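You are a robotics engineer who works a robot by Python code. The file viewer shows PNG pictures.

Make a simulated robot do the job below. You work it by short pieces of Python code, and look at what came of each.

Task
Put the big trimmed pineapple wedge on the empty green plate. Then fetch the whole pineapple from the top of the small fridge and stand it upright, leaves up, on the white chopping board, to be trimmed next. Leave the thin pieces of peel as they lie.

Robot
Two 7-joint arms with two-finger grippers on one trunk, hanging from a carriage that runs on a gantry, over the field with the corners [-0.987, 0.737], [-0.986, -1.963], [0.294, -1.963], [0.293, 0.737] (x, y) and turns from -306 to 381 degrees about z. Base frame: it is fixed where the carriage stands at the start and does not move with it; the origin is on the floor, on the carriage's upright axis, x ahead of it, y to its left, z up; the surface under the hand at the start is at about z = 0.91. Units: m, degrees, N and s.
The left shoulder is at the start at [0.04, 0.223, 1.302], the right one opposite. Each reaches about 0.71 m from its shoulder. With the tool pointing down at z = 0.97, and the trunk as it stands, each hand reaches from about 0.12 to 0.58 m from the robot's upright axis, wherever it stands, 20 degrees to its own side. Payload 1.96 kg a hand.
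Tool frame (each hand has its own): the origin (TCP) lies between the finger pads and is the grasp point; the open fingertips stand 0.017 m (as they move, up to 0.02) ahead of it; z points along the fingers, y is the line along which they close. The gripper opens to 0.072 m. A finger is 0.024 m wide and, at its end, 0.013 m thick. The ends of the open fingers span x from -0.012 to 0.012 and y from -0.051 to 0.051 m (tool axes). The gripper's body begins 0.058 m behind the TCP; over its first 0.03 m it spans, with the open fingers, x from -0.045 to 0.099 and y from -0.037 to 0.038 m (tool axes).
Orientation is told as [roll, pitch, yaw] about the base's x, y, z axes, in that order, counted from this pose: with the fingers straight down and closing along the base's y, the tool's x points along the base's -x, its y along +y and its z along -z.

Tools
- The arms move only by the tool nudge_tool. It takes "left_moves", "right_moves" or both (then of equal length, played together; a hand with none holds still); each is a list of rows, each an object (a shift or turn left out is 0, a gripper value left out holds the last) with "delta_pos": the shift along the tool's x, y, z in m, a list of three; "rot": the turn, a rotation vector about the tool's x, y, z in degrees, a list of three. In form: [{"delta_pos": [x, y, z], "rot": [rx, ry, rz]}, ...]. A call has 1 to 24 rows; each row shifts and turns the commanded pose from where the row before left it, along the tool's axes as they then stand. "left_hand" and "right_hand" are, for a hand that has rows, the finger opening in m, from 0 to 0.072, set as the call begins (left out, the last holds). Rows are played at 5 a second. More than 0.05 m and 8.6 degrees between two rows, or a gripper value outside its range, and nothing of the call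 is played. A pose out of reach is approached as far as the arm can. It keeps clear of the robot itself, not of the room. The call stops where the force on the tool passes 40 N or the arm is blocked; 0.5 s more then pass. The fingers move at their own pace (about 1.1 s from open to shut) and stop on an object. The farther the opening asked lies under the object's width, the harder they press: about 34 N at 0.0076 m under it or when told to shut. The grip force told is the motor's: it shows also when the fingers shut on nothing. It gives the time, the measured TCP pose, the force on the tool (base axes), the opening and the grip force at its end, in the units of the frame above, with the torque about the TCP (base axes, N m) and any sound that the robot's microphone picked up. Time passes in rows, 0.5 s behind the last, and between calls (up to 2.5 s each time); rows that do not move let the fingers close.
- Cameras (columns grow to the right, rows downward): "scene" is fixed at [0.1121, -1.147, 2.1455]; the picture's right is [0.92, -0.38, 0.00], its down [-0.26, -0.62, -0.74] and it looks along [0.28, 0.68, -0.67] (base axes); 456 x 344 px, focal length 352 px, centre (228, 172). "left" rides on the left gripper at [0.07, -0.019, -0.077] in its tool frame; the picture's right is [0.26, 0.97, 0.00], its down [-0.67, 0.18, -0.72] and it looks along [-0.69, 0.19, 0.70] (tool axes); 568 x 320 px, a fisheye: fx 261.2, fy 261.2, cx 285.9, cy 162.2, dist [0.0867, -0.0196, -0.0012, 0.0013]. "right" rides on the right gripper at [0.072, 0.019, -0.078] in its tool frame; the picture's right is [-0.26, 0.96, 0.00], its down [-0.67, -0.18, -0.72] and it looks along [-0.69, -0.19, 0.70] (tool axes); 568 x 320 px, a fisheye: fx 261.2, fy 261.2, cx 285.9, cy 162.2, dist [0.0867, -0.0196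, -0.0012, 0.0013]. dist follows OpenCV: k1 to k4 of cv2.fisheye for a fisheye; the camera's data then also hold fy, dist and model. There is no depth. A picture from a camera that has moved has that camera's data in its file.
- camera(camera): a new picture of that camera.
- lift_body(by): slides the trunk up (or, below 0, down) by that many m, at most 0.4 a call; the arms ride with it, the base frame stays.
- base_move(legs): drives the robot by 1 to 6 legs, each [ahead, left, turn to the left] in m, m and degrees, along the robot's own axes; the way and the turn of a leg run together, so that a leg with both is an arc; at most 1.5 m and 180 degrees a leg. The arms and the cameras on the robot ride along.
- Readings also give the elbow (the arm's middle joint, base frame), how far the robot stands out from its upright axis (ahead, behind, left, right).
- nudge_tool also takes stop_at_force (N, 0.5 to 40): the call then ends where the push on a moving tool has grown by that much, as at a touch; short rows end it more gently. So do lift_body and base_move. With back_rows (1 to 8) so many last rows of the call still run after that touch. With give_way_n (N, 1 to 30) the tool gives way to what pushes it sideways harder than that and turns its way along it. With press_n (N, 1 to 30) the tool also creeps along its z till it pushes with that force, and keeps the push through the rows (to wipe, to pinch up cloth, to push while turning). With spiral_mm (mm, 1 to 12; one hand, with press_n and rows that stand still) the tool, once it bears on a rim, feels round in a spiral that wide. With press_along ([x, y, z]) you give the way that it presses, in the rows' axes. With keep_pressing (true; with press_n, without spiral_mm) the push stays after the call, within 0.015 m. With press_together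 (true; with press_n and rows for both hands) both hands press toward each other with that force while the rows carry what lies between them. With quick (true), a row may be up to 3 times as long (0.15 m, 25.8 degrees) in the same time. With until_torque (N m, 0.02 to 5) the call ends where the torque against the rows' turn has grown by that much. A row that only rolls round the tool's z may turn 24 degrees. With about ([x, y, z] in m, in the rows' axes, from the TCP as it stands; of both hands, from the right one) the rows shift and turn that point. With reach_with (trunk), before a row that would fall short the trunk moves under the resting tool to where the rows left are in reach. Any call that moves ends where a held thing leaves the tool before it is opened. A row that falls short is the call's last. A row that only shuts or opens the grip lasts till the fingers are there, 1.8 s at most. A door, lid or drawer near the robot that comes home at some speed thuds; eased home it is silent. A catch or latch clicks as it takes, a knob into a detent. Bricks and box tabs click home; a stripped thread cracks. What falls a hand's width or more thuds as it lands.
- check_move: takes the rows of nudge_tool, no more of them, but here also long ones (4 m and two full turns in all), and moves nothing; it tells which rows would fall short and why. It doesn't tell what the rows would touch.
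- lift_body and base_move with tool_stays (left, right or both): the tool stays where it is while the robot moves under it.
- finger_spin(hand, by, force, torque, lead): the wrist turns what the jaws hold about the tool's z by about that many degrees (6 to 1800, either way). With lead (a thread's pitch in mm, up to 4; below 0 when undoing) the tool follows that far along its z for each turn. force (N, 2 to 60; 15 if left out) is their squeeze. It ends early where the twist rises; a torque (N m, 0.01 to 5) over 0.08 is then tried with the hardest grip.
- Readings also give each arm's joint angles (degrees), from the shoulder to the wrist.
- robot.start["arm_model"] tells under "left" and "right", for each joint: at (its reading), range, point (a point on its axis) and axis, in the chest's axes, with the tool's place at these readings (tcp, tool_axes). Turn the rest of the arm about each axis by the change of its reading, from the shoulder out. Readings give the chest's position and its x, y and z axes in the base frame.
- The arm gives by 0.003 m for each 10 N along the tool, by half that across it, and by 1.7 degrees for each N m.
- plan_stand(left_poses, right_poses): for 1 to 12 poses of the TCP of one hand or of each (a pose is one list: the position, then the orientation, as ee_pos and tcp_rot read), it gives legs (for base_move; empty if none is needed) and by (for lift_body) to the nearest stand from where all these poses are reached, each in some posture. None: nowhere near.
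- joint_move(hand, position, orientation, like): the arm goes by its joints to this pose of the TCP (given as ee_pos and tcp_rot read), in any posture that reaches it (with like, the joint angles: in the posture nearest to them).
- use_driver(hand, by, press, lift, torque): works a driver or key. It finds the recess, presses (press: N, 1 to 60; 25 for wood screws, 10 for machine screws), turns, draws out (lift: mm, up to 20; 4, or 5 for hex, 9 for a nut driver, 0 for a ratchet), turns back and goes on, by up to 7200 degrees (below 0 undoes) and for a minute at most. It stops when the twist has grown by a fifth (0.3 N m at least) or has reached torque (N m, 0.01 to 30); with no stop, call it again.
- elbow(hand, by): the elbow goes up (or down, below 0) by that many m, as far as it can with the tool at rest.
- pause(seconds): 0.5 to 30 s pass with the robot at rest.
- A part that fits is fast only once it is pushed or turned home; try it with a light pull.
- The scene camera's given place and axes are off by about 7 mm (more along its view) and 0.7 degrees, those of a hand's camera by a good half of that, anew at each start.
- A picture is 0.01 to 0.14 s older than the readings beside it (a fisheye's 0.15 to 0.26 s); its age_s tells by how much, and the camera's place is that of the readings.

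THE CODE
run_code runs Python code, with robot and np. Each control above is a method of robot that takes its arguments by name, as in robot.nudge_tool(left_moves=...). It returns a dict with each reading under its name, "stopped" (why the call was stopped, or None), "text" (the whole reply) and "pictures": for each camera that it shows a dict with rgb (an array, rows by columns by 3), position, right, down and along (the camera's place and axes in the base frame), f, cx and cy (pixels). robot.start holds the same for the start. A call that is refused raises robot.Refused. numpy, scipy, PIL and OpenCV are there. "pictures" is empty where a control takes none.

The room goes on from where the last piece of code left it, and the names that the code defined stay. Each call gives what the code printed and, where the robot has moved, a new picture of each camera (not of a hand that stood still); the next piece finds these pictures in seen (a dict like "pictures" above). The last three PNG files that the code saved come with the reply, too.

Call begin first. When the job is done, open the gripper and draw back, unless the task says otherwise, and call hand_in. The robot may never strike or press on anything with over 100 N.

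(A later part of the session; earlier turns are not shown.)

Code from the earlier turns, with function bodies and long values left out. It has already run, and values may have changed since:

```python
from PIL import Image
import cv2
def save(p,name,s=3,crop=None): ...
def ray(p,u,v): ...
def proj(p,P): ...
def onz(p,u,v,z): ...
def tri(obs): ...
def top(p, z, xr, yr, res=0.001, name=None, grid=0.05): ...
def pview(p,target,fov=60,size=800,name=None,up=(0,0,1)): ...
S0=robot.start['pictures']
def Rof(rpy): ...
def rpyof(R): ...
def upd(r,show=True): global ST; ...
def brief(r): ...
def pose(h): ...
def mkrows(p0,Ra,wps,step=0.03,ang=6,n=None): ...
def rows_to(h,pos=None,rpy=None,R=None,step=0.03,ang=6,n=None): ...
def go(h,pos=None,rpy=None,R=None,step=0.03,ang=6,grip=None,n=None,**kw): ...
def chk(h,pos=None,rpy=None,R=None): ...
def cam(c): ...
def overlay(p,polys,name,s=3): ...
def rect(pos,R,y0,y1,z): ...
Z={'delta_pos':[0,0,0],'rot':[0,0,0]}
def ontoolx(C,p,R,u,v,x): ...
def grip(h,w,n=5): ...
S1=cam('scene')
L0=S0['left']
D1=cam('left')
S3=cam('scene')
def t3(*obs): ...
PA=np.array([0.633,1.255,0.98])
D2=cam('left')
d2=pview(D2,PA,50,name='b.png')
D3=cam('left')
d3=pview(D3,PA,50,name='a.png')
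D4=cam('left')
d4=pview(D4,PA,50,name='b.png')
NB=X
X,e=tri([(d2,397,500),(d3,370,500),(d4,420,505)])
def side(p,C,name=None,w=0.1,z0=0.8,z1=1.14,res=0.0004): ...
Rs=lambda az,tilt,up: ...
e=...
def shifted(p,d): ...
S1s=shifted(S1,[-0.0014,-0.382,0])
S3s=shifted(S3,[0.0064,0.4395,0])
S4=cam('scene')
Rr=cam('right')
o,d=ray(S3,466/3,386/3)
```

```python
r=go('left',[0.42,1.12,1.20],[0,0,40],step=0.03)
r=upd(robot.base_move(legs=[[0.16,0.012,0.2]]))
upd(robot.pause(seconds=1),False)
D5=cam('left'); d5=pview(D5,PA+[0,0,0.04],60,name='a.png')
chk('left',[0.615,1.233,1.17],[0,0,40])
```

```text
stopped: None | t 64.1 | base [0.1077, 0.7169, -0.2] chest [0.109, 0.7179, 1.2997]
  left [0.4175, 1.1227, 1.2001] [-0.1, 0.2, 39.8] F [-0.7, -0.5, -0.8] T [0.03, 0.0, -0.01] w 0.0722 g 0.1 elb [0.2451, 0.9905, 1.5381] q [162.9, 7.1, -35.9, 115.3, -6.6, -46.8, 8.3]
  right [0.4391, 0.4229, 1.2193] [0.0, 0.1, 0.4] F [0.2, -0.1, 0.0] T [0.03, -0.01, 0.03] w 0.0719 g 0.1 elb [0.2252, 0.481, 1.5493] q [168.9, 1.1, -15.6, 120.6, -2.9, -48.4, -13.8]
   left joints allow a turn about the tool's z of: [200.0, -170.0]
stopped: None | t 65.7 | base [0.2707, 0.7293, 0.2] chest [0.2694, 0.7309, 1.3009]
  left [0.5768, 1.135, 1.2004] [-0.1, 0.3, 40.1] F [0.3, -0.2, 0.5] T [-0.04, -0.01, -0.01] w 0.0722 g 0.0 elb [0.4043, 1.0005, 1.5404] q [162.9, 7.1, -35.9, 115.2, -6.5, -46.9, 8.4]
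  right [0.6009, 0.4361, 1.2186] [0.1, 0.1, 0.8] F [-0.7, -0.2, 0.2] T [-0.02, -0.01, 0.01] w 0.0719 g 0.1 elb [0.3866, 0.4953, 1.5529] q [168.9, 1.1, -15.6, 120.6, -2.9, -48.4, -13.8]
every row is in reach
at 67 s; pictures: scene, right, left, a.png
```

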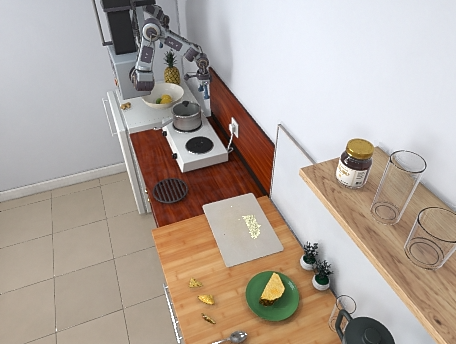

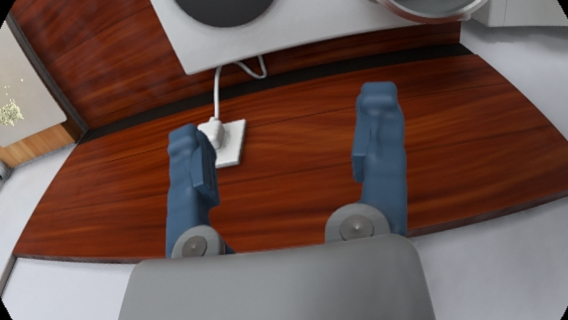

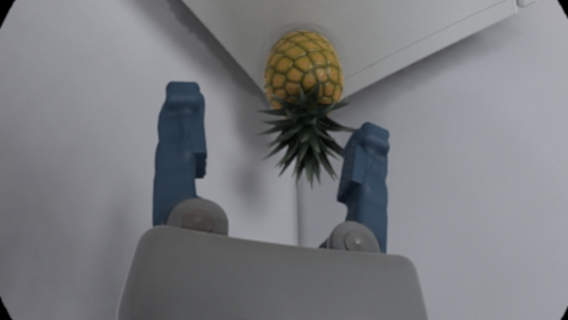

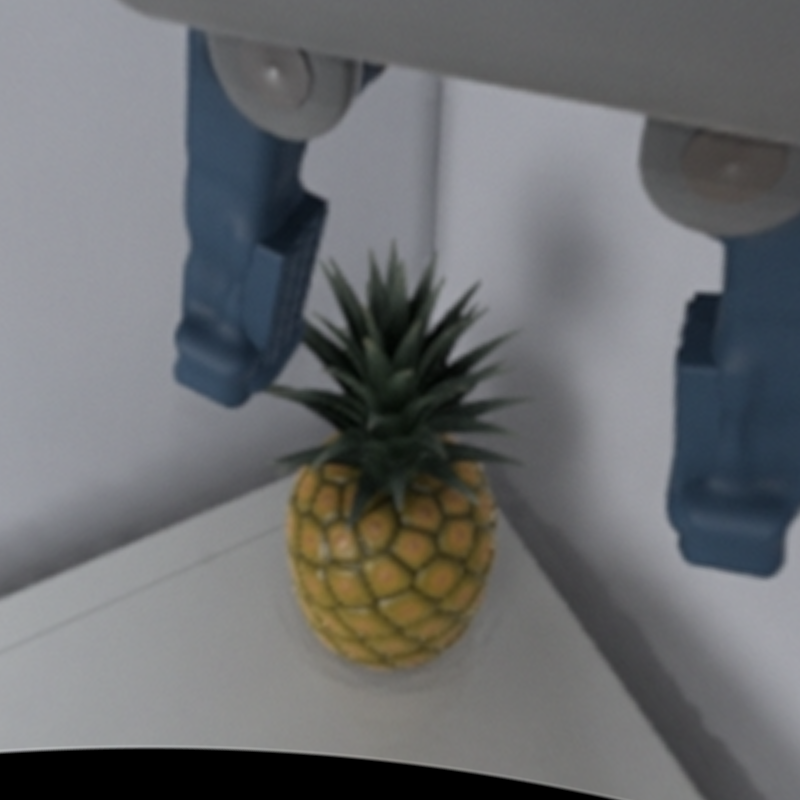

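```python
r=go('left',[0.615,1.236,1.19],[0,0,40],step=0.02)
r=go('left',[0.615,1.236,1.16],[0,0,40],step=0.01)
upd(robot.pause(seconds=1))
D6=cam('left')
overlay(D6,[([[0.615,1.2335,0.85],[0.617,1.235,1.12]],(255,0,0))],'a.png')
```

```text
stopped: None | t 68.4 | base [0.2712, 0.7293, 0.2] chest [0.2698, 0.7309, 1.3009]
  left [0.615, 1.2367, 1.191] [0.0, 0.3, 40.1] F [0.4, 0.1, 0.0] T [-0.03, 0.03, 0.01] w 0.0722 g 0.0 elb [0.4442, 1.0667, 1.497] q [149.9, 21.6, -39.9, 88.0, -7.8, -55.9, 2.0]
  right [0.6012, 0.4362, 1.2185] [0.1, 0.1, 0.8] F [0.3, 0.5, -0.8] T [0.01, -0.02, -0.03] w 0.0719 g 0.0 elb [0.3866, 0.4953, 1.5529] q [168.9, 1.1, -15.6, 120.6, -2.9, -48.4, -13.8]
   left joints allow a turn about the tool's z of: [210.0, -220.0]
stopped: None | t 69.7 | base [0.2712, 0.7293, 0.2] chest [0.2697, 0.7309, 1.3009]
  left [0.6152, 1.2369, 1.1591] [0.0, -0.4, 40.2] F [-0.1, -0.4, -0.2] T [0.0, -0.02, 0.01] w 0.0722 g 0.0 elb [0.4577, 1.0753, 1.4816] q [146.7, 23.3, -38.8, 89.8, -7.8, -50.0, 1.8]
  right [0.6012, 0.4362, 1.2185] [0.1, 0.1, 0.8] F [-0.6, 0.0, 1.0] T [-0.03, -0.01, -0.03] w 0.0719 g 0.0 elb [0.3842, 0.4954, 1.5517] q [168.9, 1.1, -15.6, 120.6, -2.9, -48.4, -13.8]
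   left joints allow a turn about the tool's z of: [210.0, -220.0]
stopped: None | t 70.7 | base [0.2712, 0.7293, 0.2] chest [0.2698, 0.7309, 1.3009]
  left [0.6154, 1.237, 1.1594] [0.0, -0.5, 40.2] F [0.3, 0.7, -0.3] T [0.03, 0.02, 0.0] w 0.0722 g 0.0 elb [0.4577, 1.0753, 1.4816] q [146.7, 23.3, -38.8, 89.8, -7.8, -49.9, 1.8]
  right [0.6013, 0.4362, 1.2185] [0.1, 0.1, 0.8] F [0.3, -0.7, -0.4] T [-0.01, -0.01, 0.05] w 0.0719 g 0.0 elb [0.3877, 0.4967, 1.5523] q [168.9, 1.1, -15.6, 120.6, -2.9, -48.4, -13.8]
at 71 s; pictures: scene, left, a.png
```

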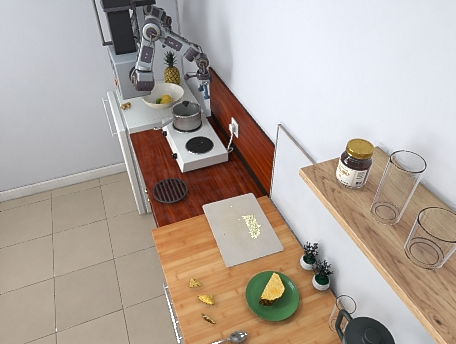

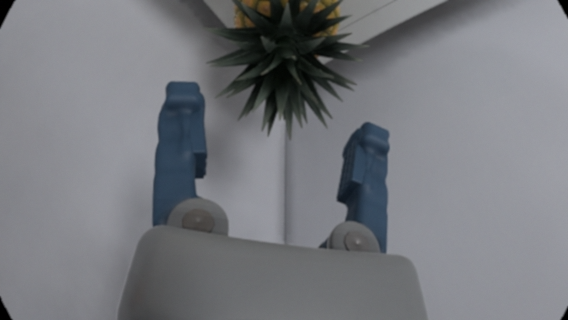

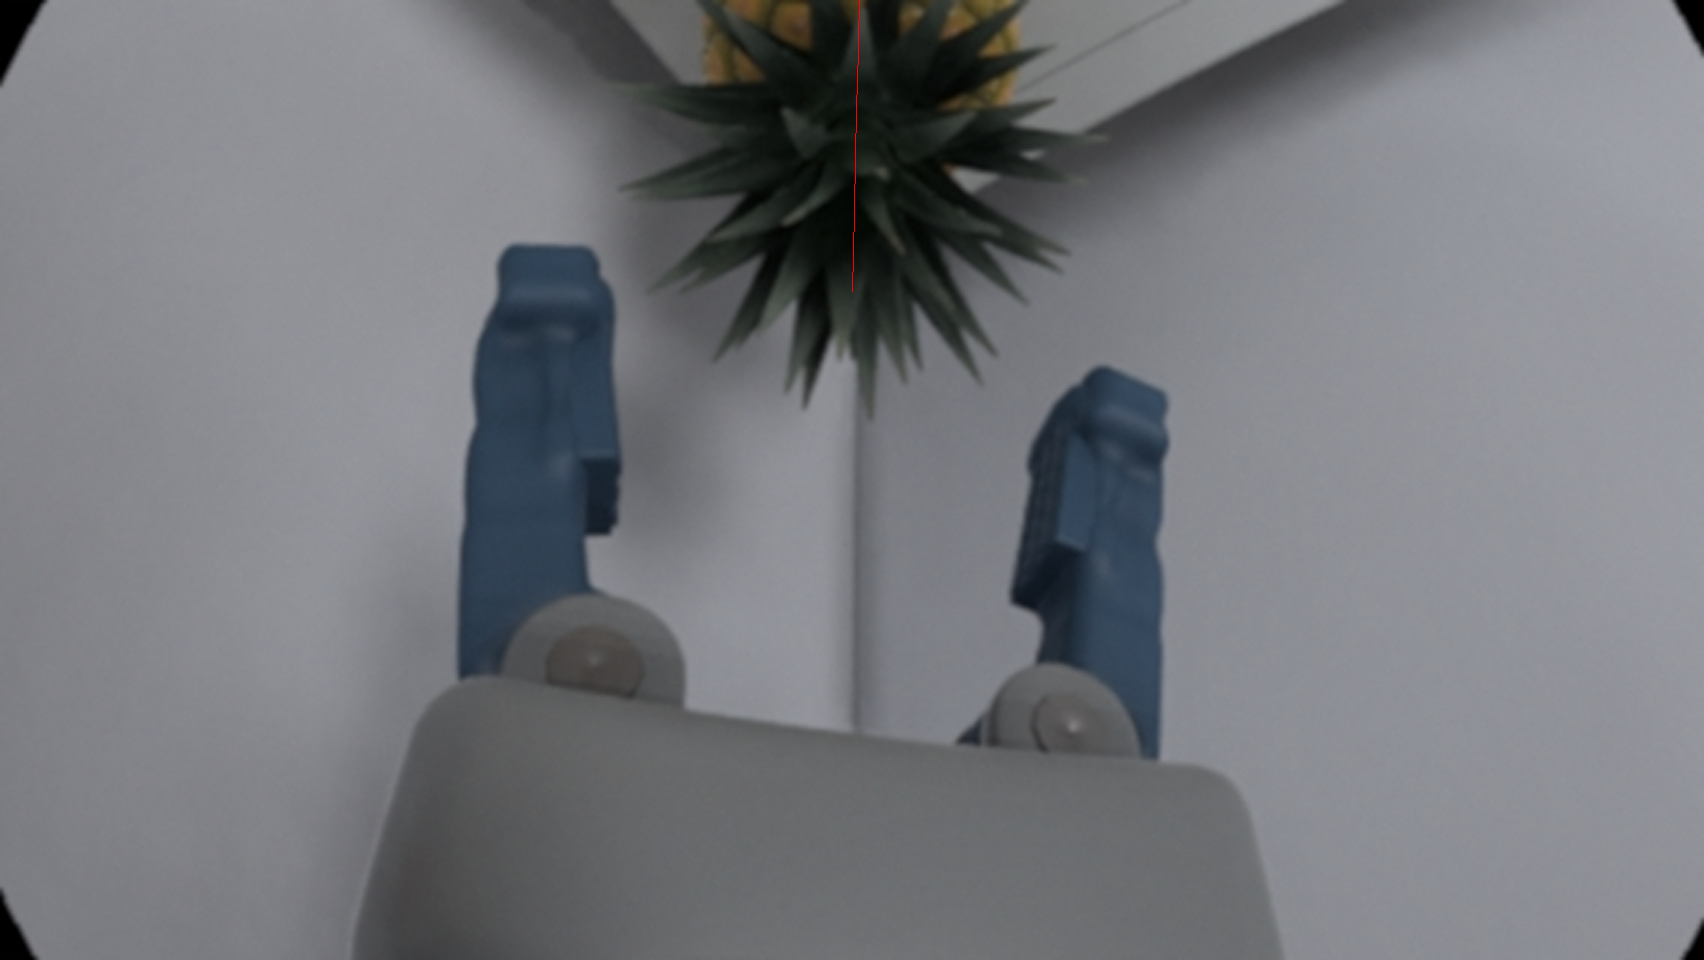

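```python
r=go('left',[0.615,1.236,1.105],[0,0,40],step=0.003,stop_at_force=2.5)
upd(robot.pause(seconds=1))
D7=cam('left')
overlay(D7,[([[0.615,1.2335,0.85],[0.617,1.235,1.12]],(255,0,0))],'a.png')
S5=cam('scene'); save(np.hstack([S3['rgb'][30:110,140:200],S5['rgb'][30:110,140:200]]),'b.png',10)
```

```text
stopped: None | t 74.9 | base [0.2712, 0.7293, 0.2] chest [0.2698, 0.7311, 1.301]
  left [0.6135, 1.2353, 1.1036] [0.2, 0.3, 39.6] F [0.7, 1.2, 0.4] T [-0.04, -0.01, -0.03] w 0.0722 g 0.1 elb [0.4696, 1.0874, 1.4588] q [139.4, 26.8, -35.9, 89.8, -8.0, -43.1, 1.4]
  right [0.6013, 0.4364, 1.2185] [0.1, 0.1, 0.8] F [0.3, -0.5, -0.7] T [-0.02, 0.0, 0.01] w 0.0719 g 0.1 elb [0.3856, 0.4964, 1.5542] q [168.9, 1.1, -15.6, 120.6, -2.9, -48.4, -13.8]
   left joints allow a turn about the tool's z of: [210.0, -210.0]
stopped: None | t 75.9 | base [0.2712, 0.7293, 0.2] chest [0.2697, 0.7311, 1.3009]
  left [0.6135, 1.2352, 1.1032] [0.2, 0.3, 39.6] F [-0.8, 0.8, -0.4] T [-0.03, 0.04, 0.03] w 0.0722 g 0.1 elb [0.4713, 1.0864, 1.4593] q [139.3, 26.8, -35.9, 89.8, -8.0, -43.0, 1.4]
  right [0.6012, 0.4363, 1.2184] [0.1, 0.1, 0.8] F [0.5, -0.4, -0.1] T [0.01, 0.02, -0.02] w 0.0719 g 0.1 elb [0.3883, 0.496, 1.5525] q [168.9, 1.1, -15.6, 120.6, -2.9, -48.4, -13.8]
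at 76 s; pictures: scene, left, a.png, b.png
```

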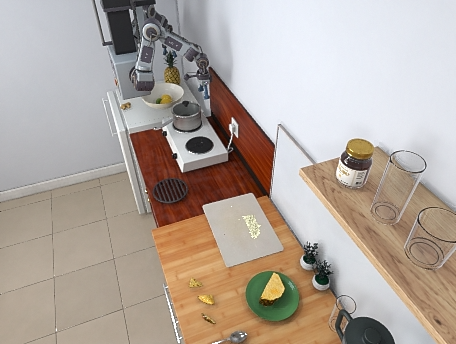

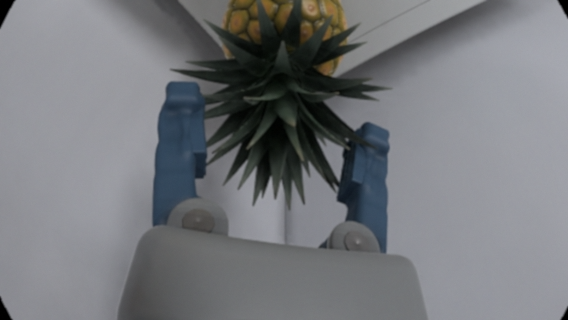

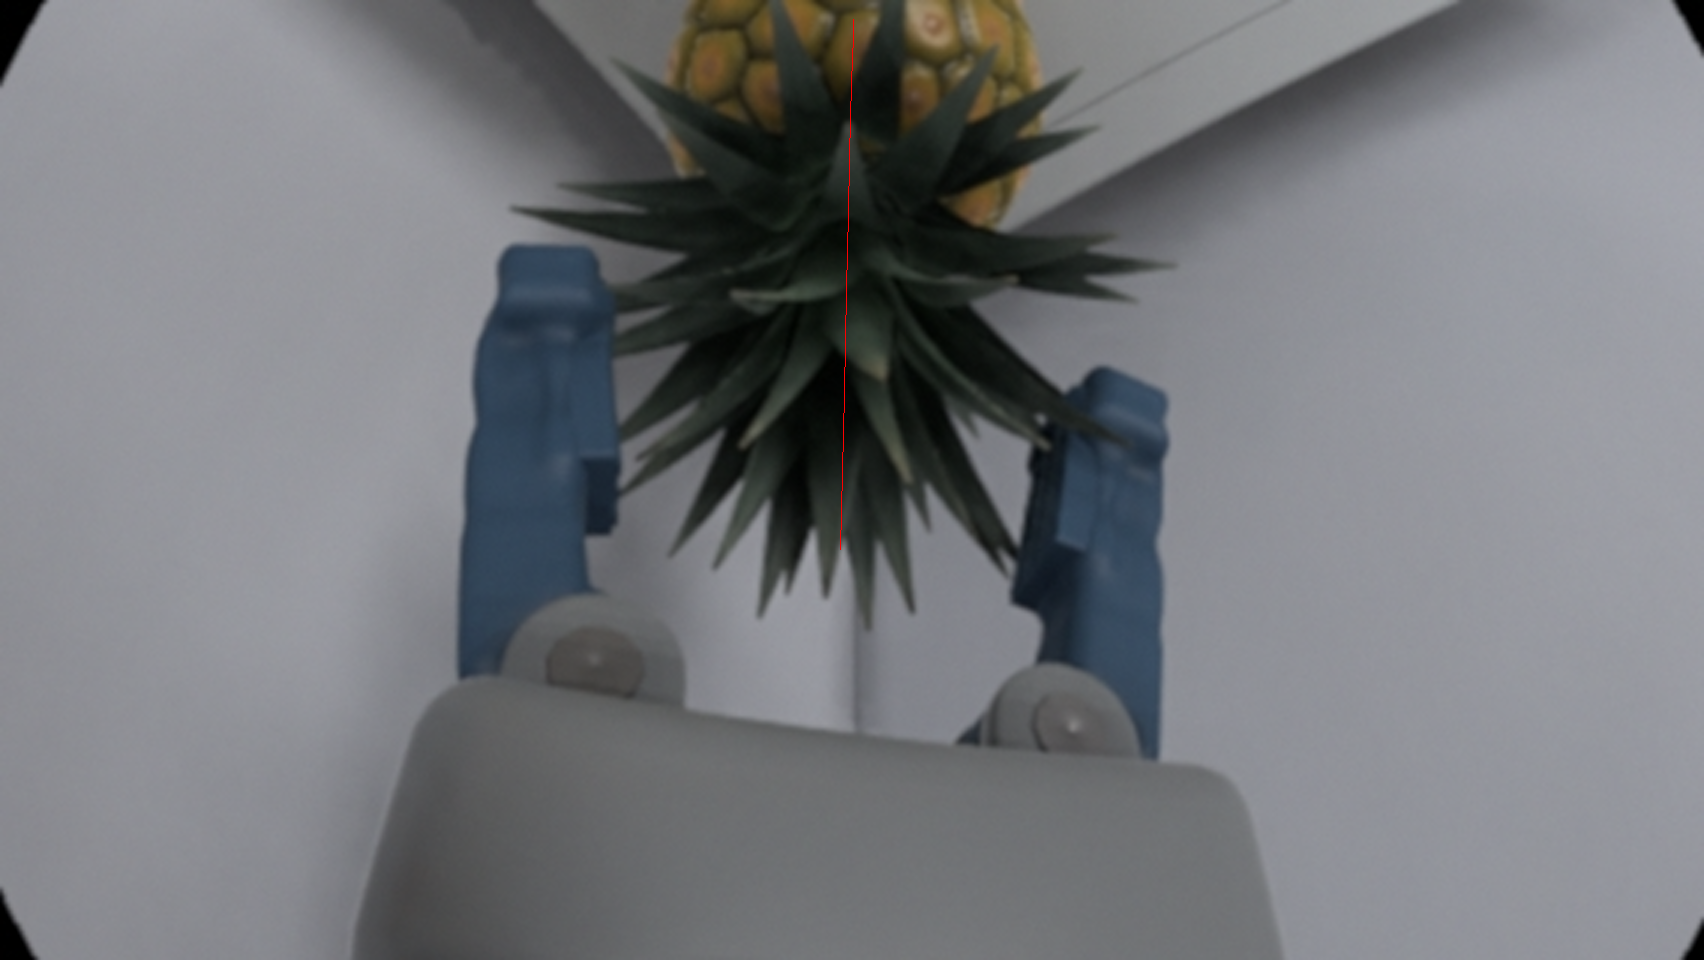

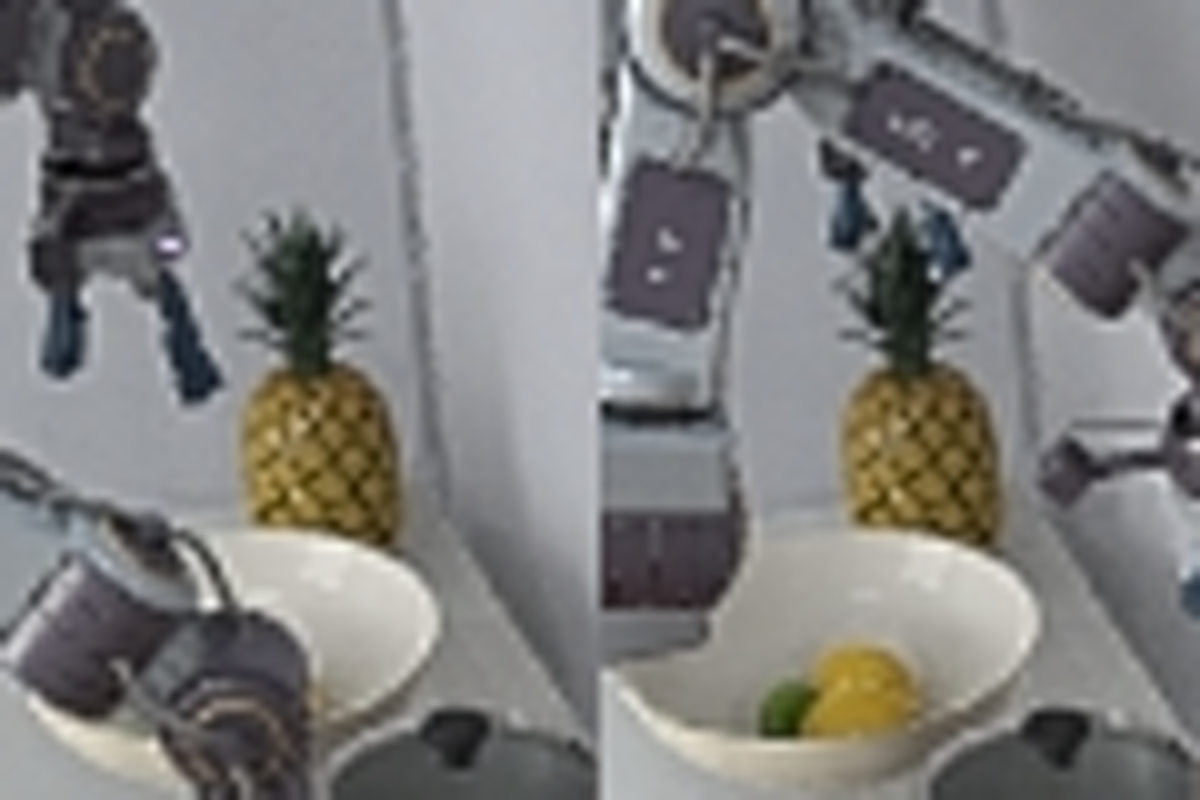

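```python
r=go('left',[0.615,1.236,1.066],[0,0,40],step=0.003,stop_at_force=2.5)
upd(robot.pause(seconds=1))
D8=cam('left')
overlay(D8,[([[0.615,1.2335,0.85],[0.617,1.235,1.12]],(255,0,0))],'a.png')
S6=cam('scene'); save(np.hstack([S5['rgb'][30:110,140:200],S6['rgb'][30:110,140:200]]),'b.png',10)
```

```text
stopped: stopped in row 2 (left hand): the force on the tool changed by as much as was asked; the commanded pose now lies on the row's line, as far along as the tool got | t 76.8 | base [0.2712, 0.7293, 0.2] chest [0.2698, 0.7309, 1.3009]
  left [0.613, 1.2359, 1.1043] [0.1, 0.3, 39.6] F [-0.1, 0.3, -0.9] T [0.0, 0.01, 0.0] w 0.0722 g 0.6 elb [0.4704, 1.0868, 1.4578] q [139.4, 26.8, -36.0, 90.1, -8.0, -42.8, 1.4]
  right [0.6013, 0.4362, 1.2185] [0.1, 0.1, 0.8] F [-0.1, 0.4, 0.9] T [0.01, 0.0, -0.01] w 0.0719 g 0.1 elb [0.3883, 0.496, 1.5525] q [168.9, 1.1, -15.6, 120.6, -2.9, -48.5, -13.8]
   left joints allow a turn about the tool's z of: [210.0, -210.0] / stopped in row 2 (left hand): the force on the tool changed by as much as was asked; the commanded pose now lies on the row's line, as far along as the tool got
stopped: None | t 77.8 | base [0.2712, 0.7293, 0.2] chest [0.2698, 0.731, 1.3009]
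  left [0.6132, 1.2361, 1.1043] [0.2, 0.3, 39.6] F [0.0, 0.0, 1.1] T [0.01, 0.0, 0.0] w 0.0722 g 0.1 elb [0.4704, 1.0868, 1.4578] q [139.4, 26.8, -35.9, 90.0, -8.0, -42.9, 1.4]
  right [0.6013, 0.4362, 1.2185] [0.1, 0.1, 0.8] F [-0.1, -0.2, 0.3] T [-0.04, -0.03, -0.01] w 0.0719 g 0.1 elb [0.3883, 0.496, 1.5525] q [168.9, 1.1, -15.6, 120.6, -2.9, -48.4, -13.8]
at 78 s; pictures: scene, a.png, b.png
```

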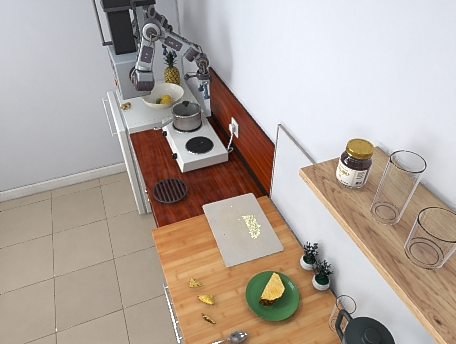

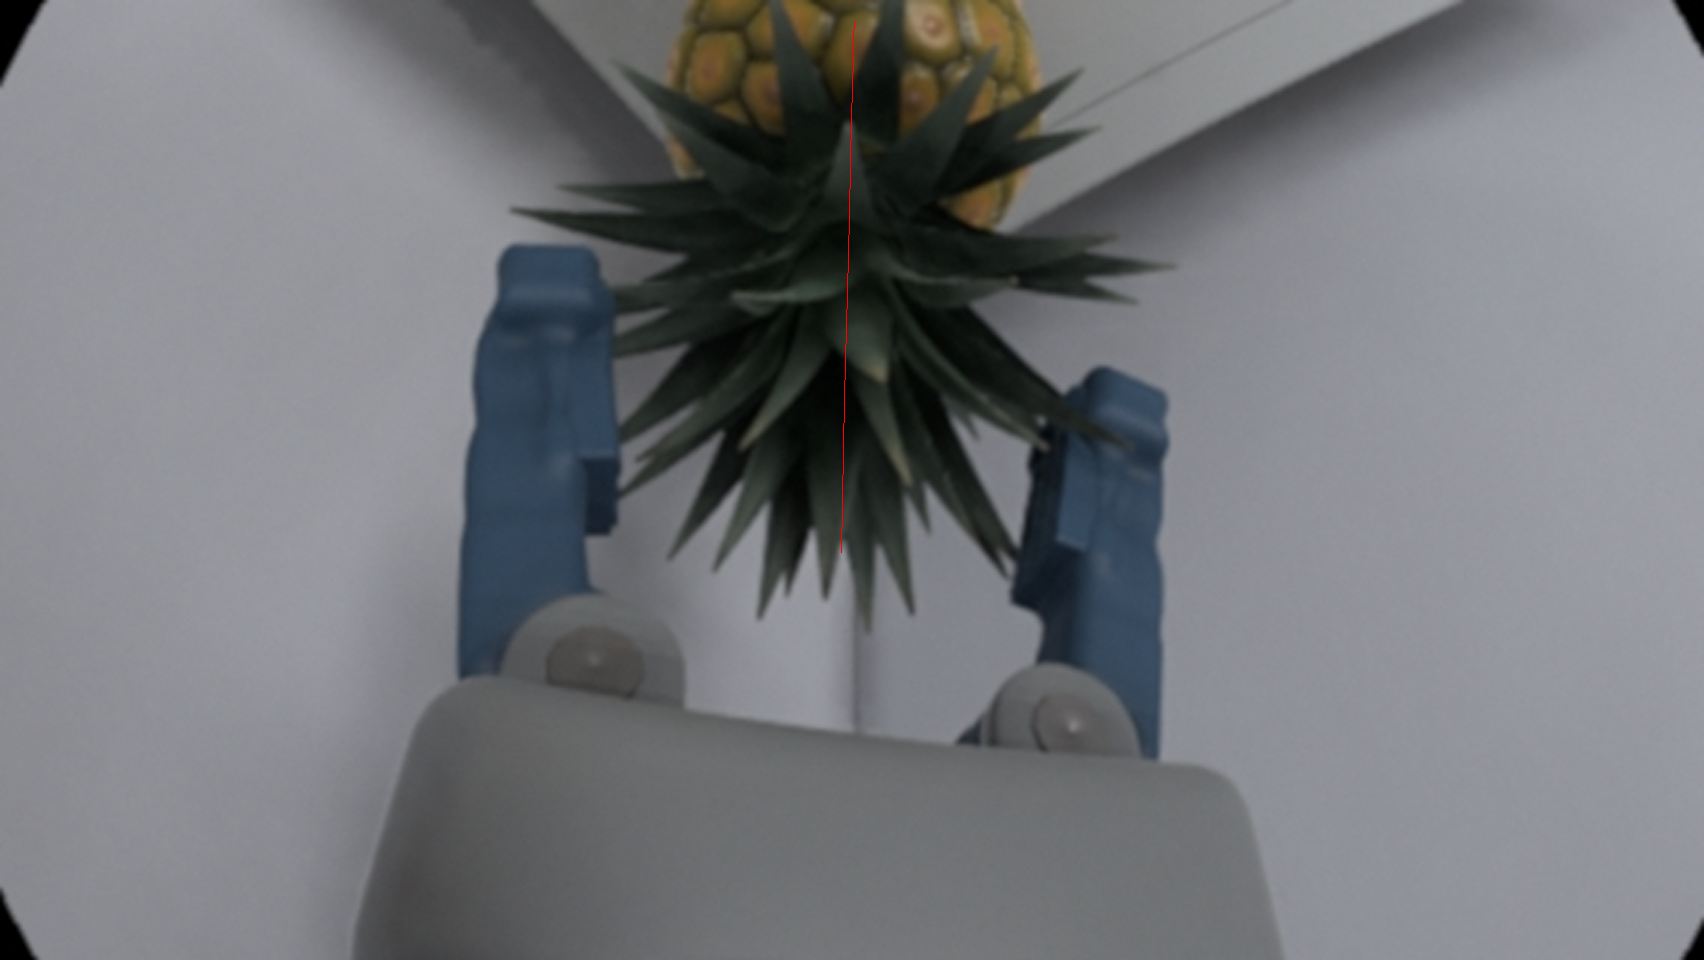

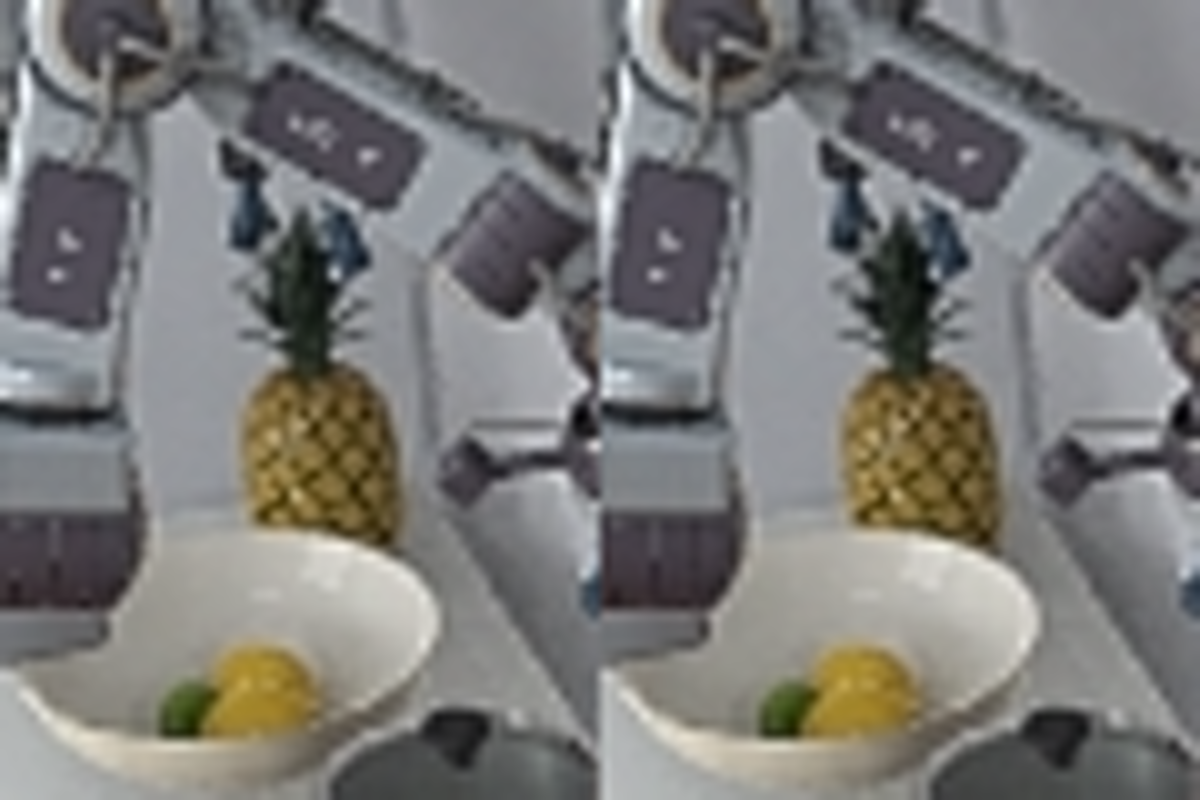

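```python
def b1(r,h='left'): print(r['stopped'],r[h+'_ee_pos'],r[h+'_tcp_rot'],'F',r[h+'_contact_force'],'T',r[h+'_ft_torque'],'w',r[h+'_width'],'g',r[h+'_grip_force'])
ims=[]
for w in (0.068,0.064):
    r=upd(robot.nudge_tool(left_moves=[Z]*5,left_hand=w),False); b1(r)
    ims.append(cam('left')['rgb'])
    if r['left_grip_force']>8: break
save(np.vstack(ims),'a.png',2)
```

```text
None [0.6133, 1.2362, 1.1042] [0.1, 0.3, 39.6] F [-0.4, -0.7, -1.1] T [-0.02, -0.01, 0.0] w 0.0708 g 11.2
at 79 s; pictures: scene, a.png
```

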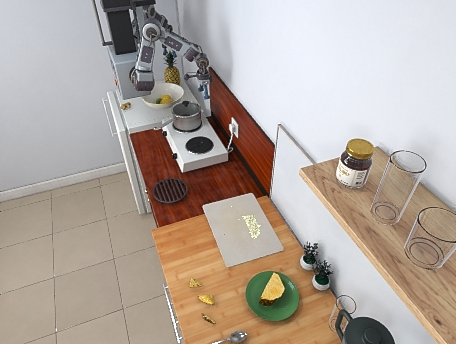

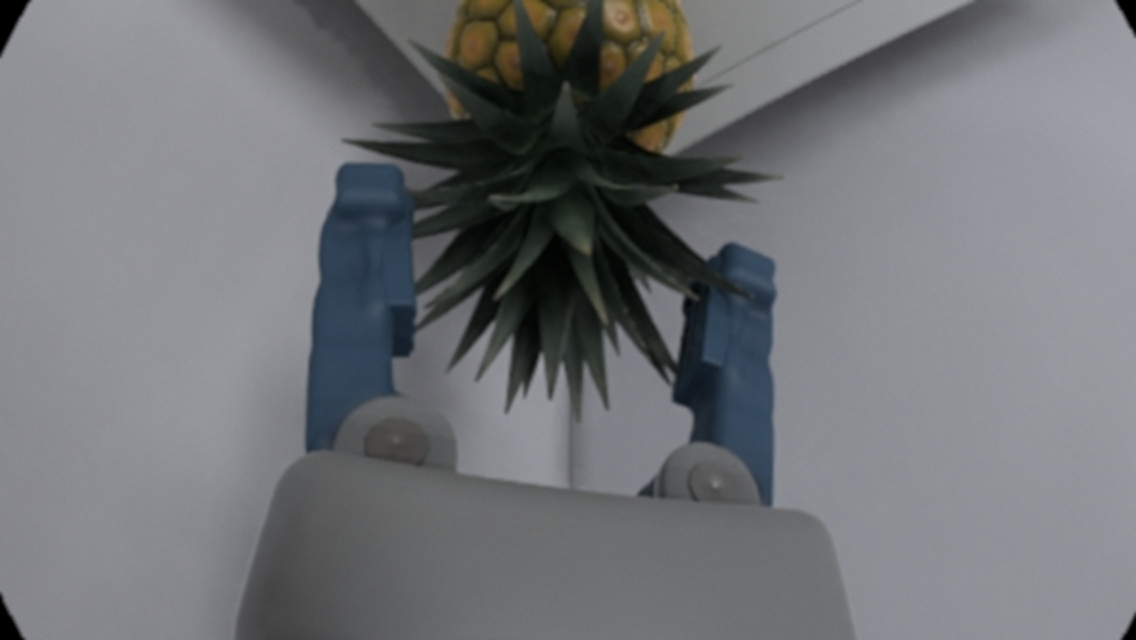

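```python
ims=[]
r=upd(robot.nudge_tool(left_moves=[Z]*5,left_hand=0.064),False); b1(r)
E0=cam('left'); ims.append(E0['rgb'])
for i in range(4):
    r=upd(robot.nudge_tool(left_moves=[{'delta_pos':[0,0,-0.001]}]*2+[Z]*4),False); b1(r)
E1=cam('left'); ims.append(E1['rgb'])
save(np.vstack(ims),'a.png',2)
```

```text
None [0.613, 1.2358, 1.1042] [0.2, 0.3, 39.6] F [0.9, 0.7, -0.7] T [0.0, 0.05, -0.03] w 0.0706 g 21.1
None [0.6123, 1.2339, 1.1049] [0.2, 0.3, 39.6] F [-1.1, 0.7, -9.1] T [0.02, 0.03, 0.01] w 0.0706 g 20.5
None [0.6117, 1.2352, 1.1063] [0.1, 0.3, 39.6] F [0.8, -0.6, -7.4] T [-0.05, -0.04, 0.0] w 0.069 g 14.6
None [0.6125, 1.2341, 1.1078] [0.1, 0.3, 39.6] F [-0.4, 0.8, -5.9] T [-0.01, -0.03, 0.03] w 0.0671 g 10.4
None [0.613, 1.2342, 1.111] [0.1, 0.1, 39.7] F [-0.2, -0.3, -3.6] T [-0.04, 0.02, 0.08] w 0.0652 g 5.5
at 86 s; pictures: scene, left, a.png
```

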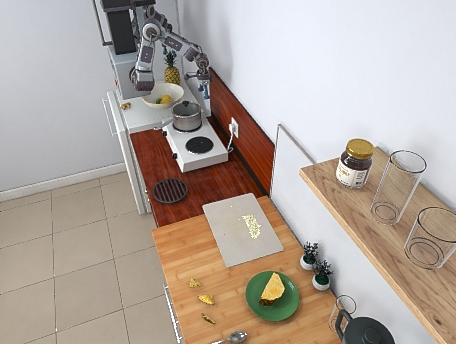

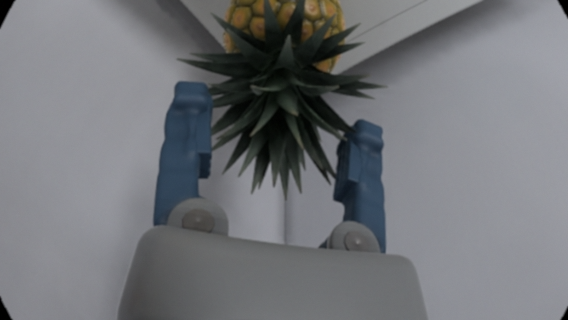

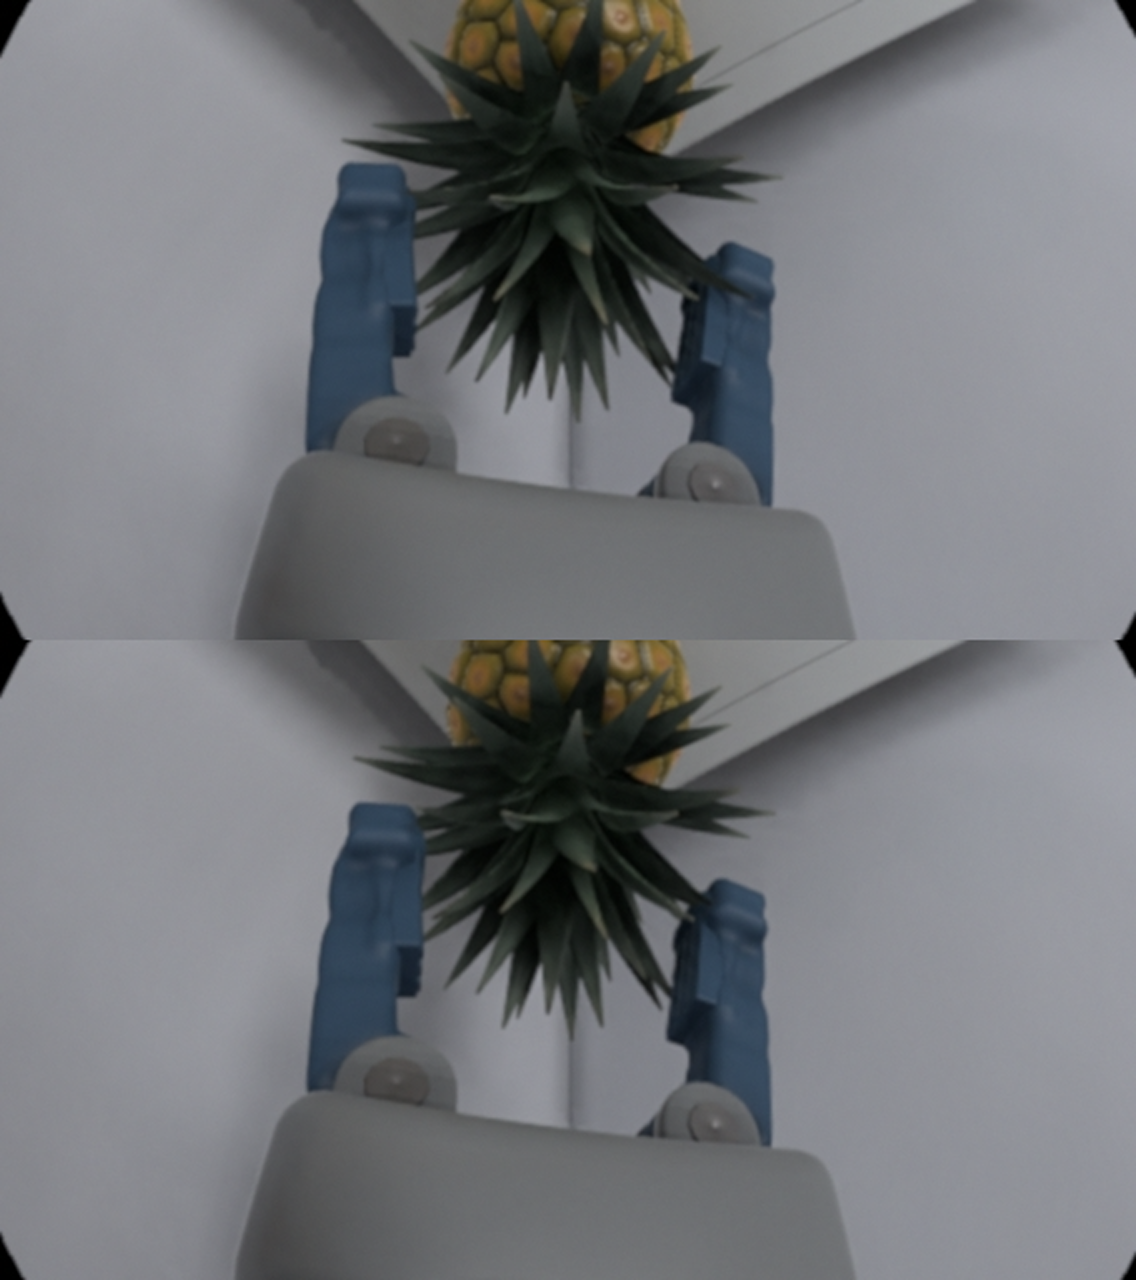

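```python
r=upd(robot.nudge_tool(left_moves=[Z]*4,left_hand=0.072),False); b1(r)
r=go('left',[0.614,1.235,1.17],[0,0,40],step=0.008)
r=upd(robot.base_move(legs=[[-0.15,0,0]]))
AX=np.array([0.615,1.234])
def around(az,dist,z): return [AX[0]-dist*np.cos(np.radians(az)),AX[1]-dist*np.sin(np.radians(az)),z]
chk('left',around(20,0.13,1.04),[0,-45,20])
```

```text
None [0.6118, 1.2351, 1.1122] [0.1, 0.1, 39.7] F [0.6, 0.5, 0.2] T [-0.03, -0.02, 0.02] w 0.0721 g 0.2
stopped: None | t 89.1 | base [0.2712, 0.7293, 0.2] chest [0.2698, 0.7309, 1.3009]
  left [0.6164, 1.2347, 1.1712] [0.1, 0.1, 40.2] F [0.8, -0.1, 0.4] T [-0.02, -0.02, 0.02] w 0.0721 g 0.1 elb [0.4511, 1.0709, 1.4873] q [147.8, 22.5, -38.9, 89.1, -7.4, -52.4, 2.0]
  right [0.6013, 0.4362, 1.2185] [0.1, 0.1, 0.8] F [0.5, 0.4, 0.2] T [-0.02, 0.0, -0.01] w 0.0719 g 0.0 elb [0.3897, 0.4989, 1.5486] q [168.9, 1.1, -15.6, 120.6, -2.9, -48.4, -13.8]
   left joints allow a turn about the tool's z of: [210.0, -220.0]
stopped: None | t 90.7 | base [0.116, 0.7319, -0.2] chest [0.1159, 0.7302, 1.3004]
  left [0.4653, 1.2334, 1.1703] [0.1, 0.1, 40.0] F [0.9, 0.3, 0.7] T [-0.01, 0.0, 0.02] w 0.0721 g 0.2 elb [0.3028, 1.0662, 1.4906] q [147.8, 22.5, -38.8, 89.1, -7.4, -52.4, 2.0]
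  right [0.4475, 0.4346, 1.218] [-0.1, 0.0, 0.5] F [-0.2, 0.3, 0.0] T [0.0, 0.02, 0.0] w 0.0719 g 0.1 elb [0.2346, 0.4948, 1.5505] q [168.9, 1.1, -15.6, 120.6, -2.9, -48.4, -13.8]
every row is in reach
at 91 s; pictures: scene, right, left
```

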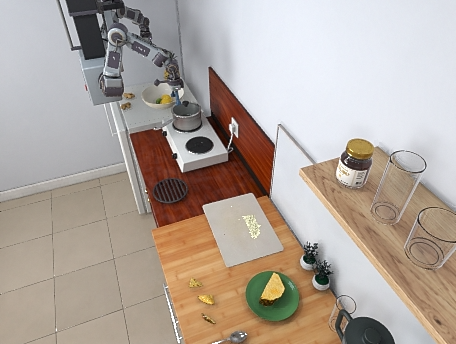

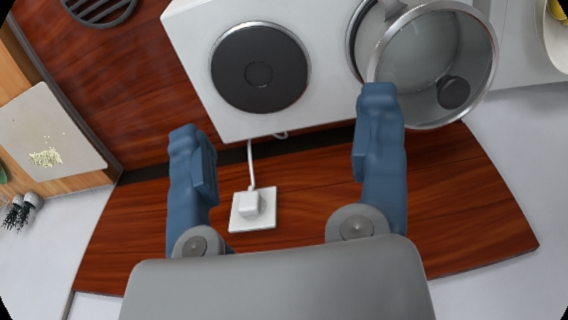

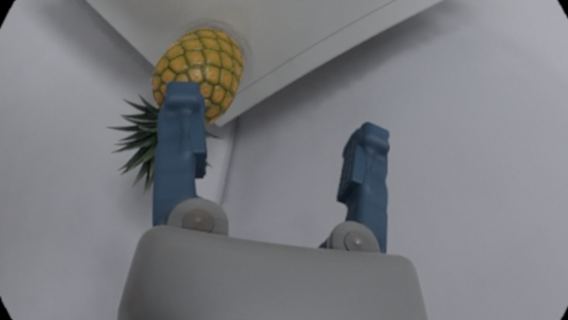

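```python
N={}
r=go('left',around(5,0.14,1.10),[0,-45,5],step=0.025)
for az in (5,35,65):
    if az>5: r=go('left',around(az-15,0.12,1.02),[0,-45,az-15],step=0.02)
    r=go('left',around(az,0.115,1.012),[0,-45,az],step=0.02)
    if r['stopped']: break
    upd(robot.pause(seconds=1),False)
    N[az]=cam('left')
Image.fromarray(np.hstack([side(N[a],AX,w=0.08,z0=0.94,z1=1.13,res=0.00025) for a in N])).save('a.png')
```

```text
stopped: None | t 93.2 | base [0.1155, 0.7319, -0.2] chest [0.1155, 0.7302, 1.3004]
  left [0.4751, 1.223, 1.1012] [-0.2, -44.9, 5.3] F [0.3, 0.8, -0.7] T [-0.05, 0.02, 0.01] w 0.0721 g 0.1 elb [0.2579, 1.1346, 1.4584] q [153.0, 39.8, -49.2, 113.5, -34.2, 7.9, -51.4]
  right [0.4471, 0.4346, 1.218] [-0.1, 0.0, 0.5] F [-0.2, 0.1, -0.1] T [-0.02, 0.01, 0.01] w 0.0719 g 0.1 elb [0.2329, 0.496, 1.5521] q [168.9, 1.1, -15.6, 120.6, -2.9, -48.4, -13.8]
   left joints allow a turn about the tool's z of: [140.0, -230.0]
stopped: None | t 95.4 | base [0.1155, 0.7319, -0.2] chest [0.1155, 0.7302, 1.3004]
  left [0.5011, 1.2228, 1.01] [0.3, -45.2, 4.8] F [-0.1, -0.3, -0.3] T [0.01, 0.04, 0.01] w 0.0721 g 0.0 elb [0.2815, 1.1675, 1.3761] q [130.8, 53.0, -28.5, 100.1, -30.6, 14.2, -54.8]
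  right [0.4472, 0.4345, 1.218] [-0.1, 0.0, 0.5] F [-0.3, 0.2, -1.0] T [0.02, -0.02, 0.01] w 0.0719 g 0.2 elb [0.2329, 0.496, 1.5521] q [168.9, 1.1, -15.6, 120.6, -2.9, -48.4, -13.8]
   left joints allow a turn about the tool's z of: [160.0, -250.0]
stopped: None | t 97.5 | base [0.1155, 0.7319, -0.2] chest [0.1155, 0.7302, 1.3004]
  left [0.5017, 1.1926, 1.0211] [0.0, -45.3, 20.2] F [-0.1, -0.5, -0.6] T [0.01, -0.01, 0.01] w 0.0721 g 0.0 elb [0.2934, 1.1541, 1.4028] q [134.2, 47.5, -21.8, 112.4, -13.7, 31.7, -37.6]
  right [0.4472, 0.4345, 1.218] [-0.1, 0.0, 0.6] F [0.0, 0.2, -0.3] T [0.01, 0.03, 0.0] w 0.0719 g 0.1 elb [0.2329, 0.496, 1.5521] q [168.9, 1.1, -15.6, 120.6, -2.9, -48.4, -13.8]
   left joints allow a turn about the tool's z of: [360.0, -230.0]
stopped: None | t 98.7 | base [0.1155, 0.7319, -0.2] chest [0.1155, 0.7302, 1.3007]
  left [0.5224, 1.1683, 1.0128] [-0.2, -44.7, 35.0] F [0.6, 0.3, 0.2] T [0.03, -0.04, 0.03] w 0.0721 g 0.0 elb [0.3247, 1.1322, 1.39] q [125.4, 43.2, -0.5, 111.4, 18.0, 39.1, -6.8]
  right [0.4472, 0.4346, 1.218] [-0.1, 0.0, 0.6] F [-0.4, -0.6, 0.0] T [0.0, 0.02, 0.0] w 0.0719 g 0.0 elb [0.2323, 0.4964, 1.5504] q [168.8, 1.1, -15.6, 120.6, -2.9, -48.4, -13.8]
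   left joints allow a turn about the tool's z of: [230.0, -210.0]
stopped: None | t 100.9 | base [0.1155, 0.732, -0.2] chest [0.1155, 0.7303, 1.3007]
  left [0.5361, 1.1416, 1.0194] [0.0, -44.8, 50.2] F [-0.5, -0.9, -0.2] T [0.02, 0.0, 0.0] w 0.0721 g 0.3 elb [0.3629, 1.0892, 1.3775] q [116.6, 33.7, 17.6, 106.0, 49.3, 33.0, 26.5]
  right [0.4471, 0.4346, 1.218] [-0.1, 0.0, 0.6] F [0.5, -0.3, 0.0] T [0.0, 0.01, 0.0] w 0.0719 g 0.1 elb [0.2323, 0.4964, 1.5504] q [168.8, 1.1, -15.6, 120.6, -2.9, -48.4, -13.8]
   left joints allow a turn about the tool's z of: [240.0, -160.0]
stopped: None | t 102.0 | base [0.1155, 0.7319, -0.2] chest [0.1155, 0.7303, 1.3007]
  left [0.5682, 1.1304, 1.0138] [0.3, -45.0, 65.1] F [0.7, 0.1, 1.5] T [0.02, 0.01, 0.02] w 0.0721 g 0.0 elb [0.3967, 1.0495, 1.351] q [106.9, 23.6, 25.8, 87.5, 61.2, 18.0, 39.3]
  right [0.4471, 0.4346, 1.218] [-0.1, 0.0, 0.6] F [0.0, 0.7, 0.1] T [-0.04, -0.01, -0.01] w 0.0719 g 0.0 elb [0.2323, 0.4964, 1.5504] q [168.8, 1.1, -15.6, 120.6, -2.9, -48.4, -13.8]
   left joints allow a turn about the tool's z of: [250.0, -150.0]
at 103 s; pictures: scene, left, a.png
```

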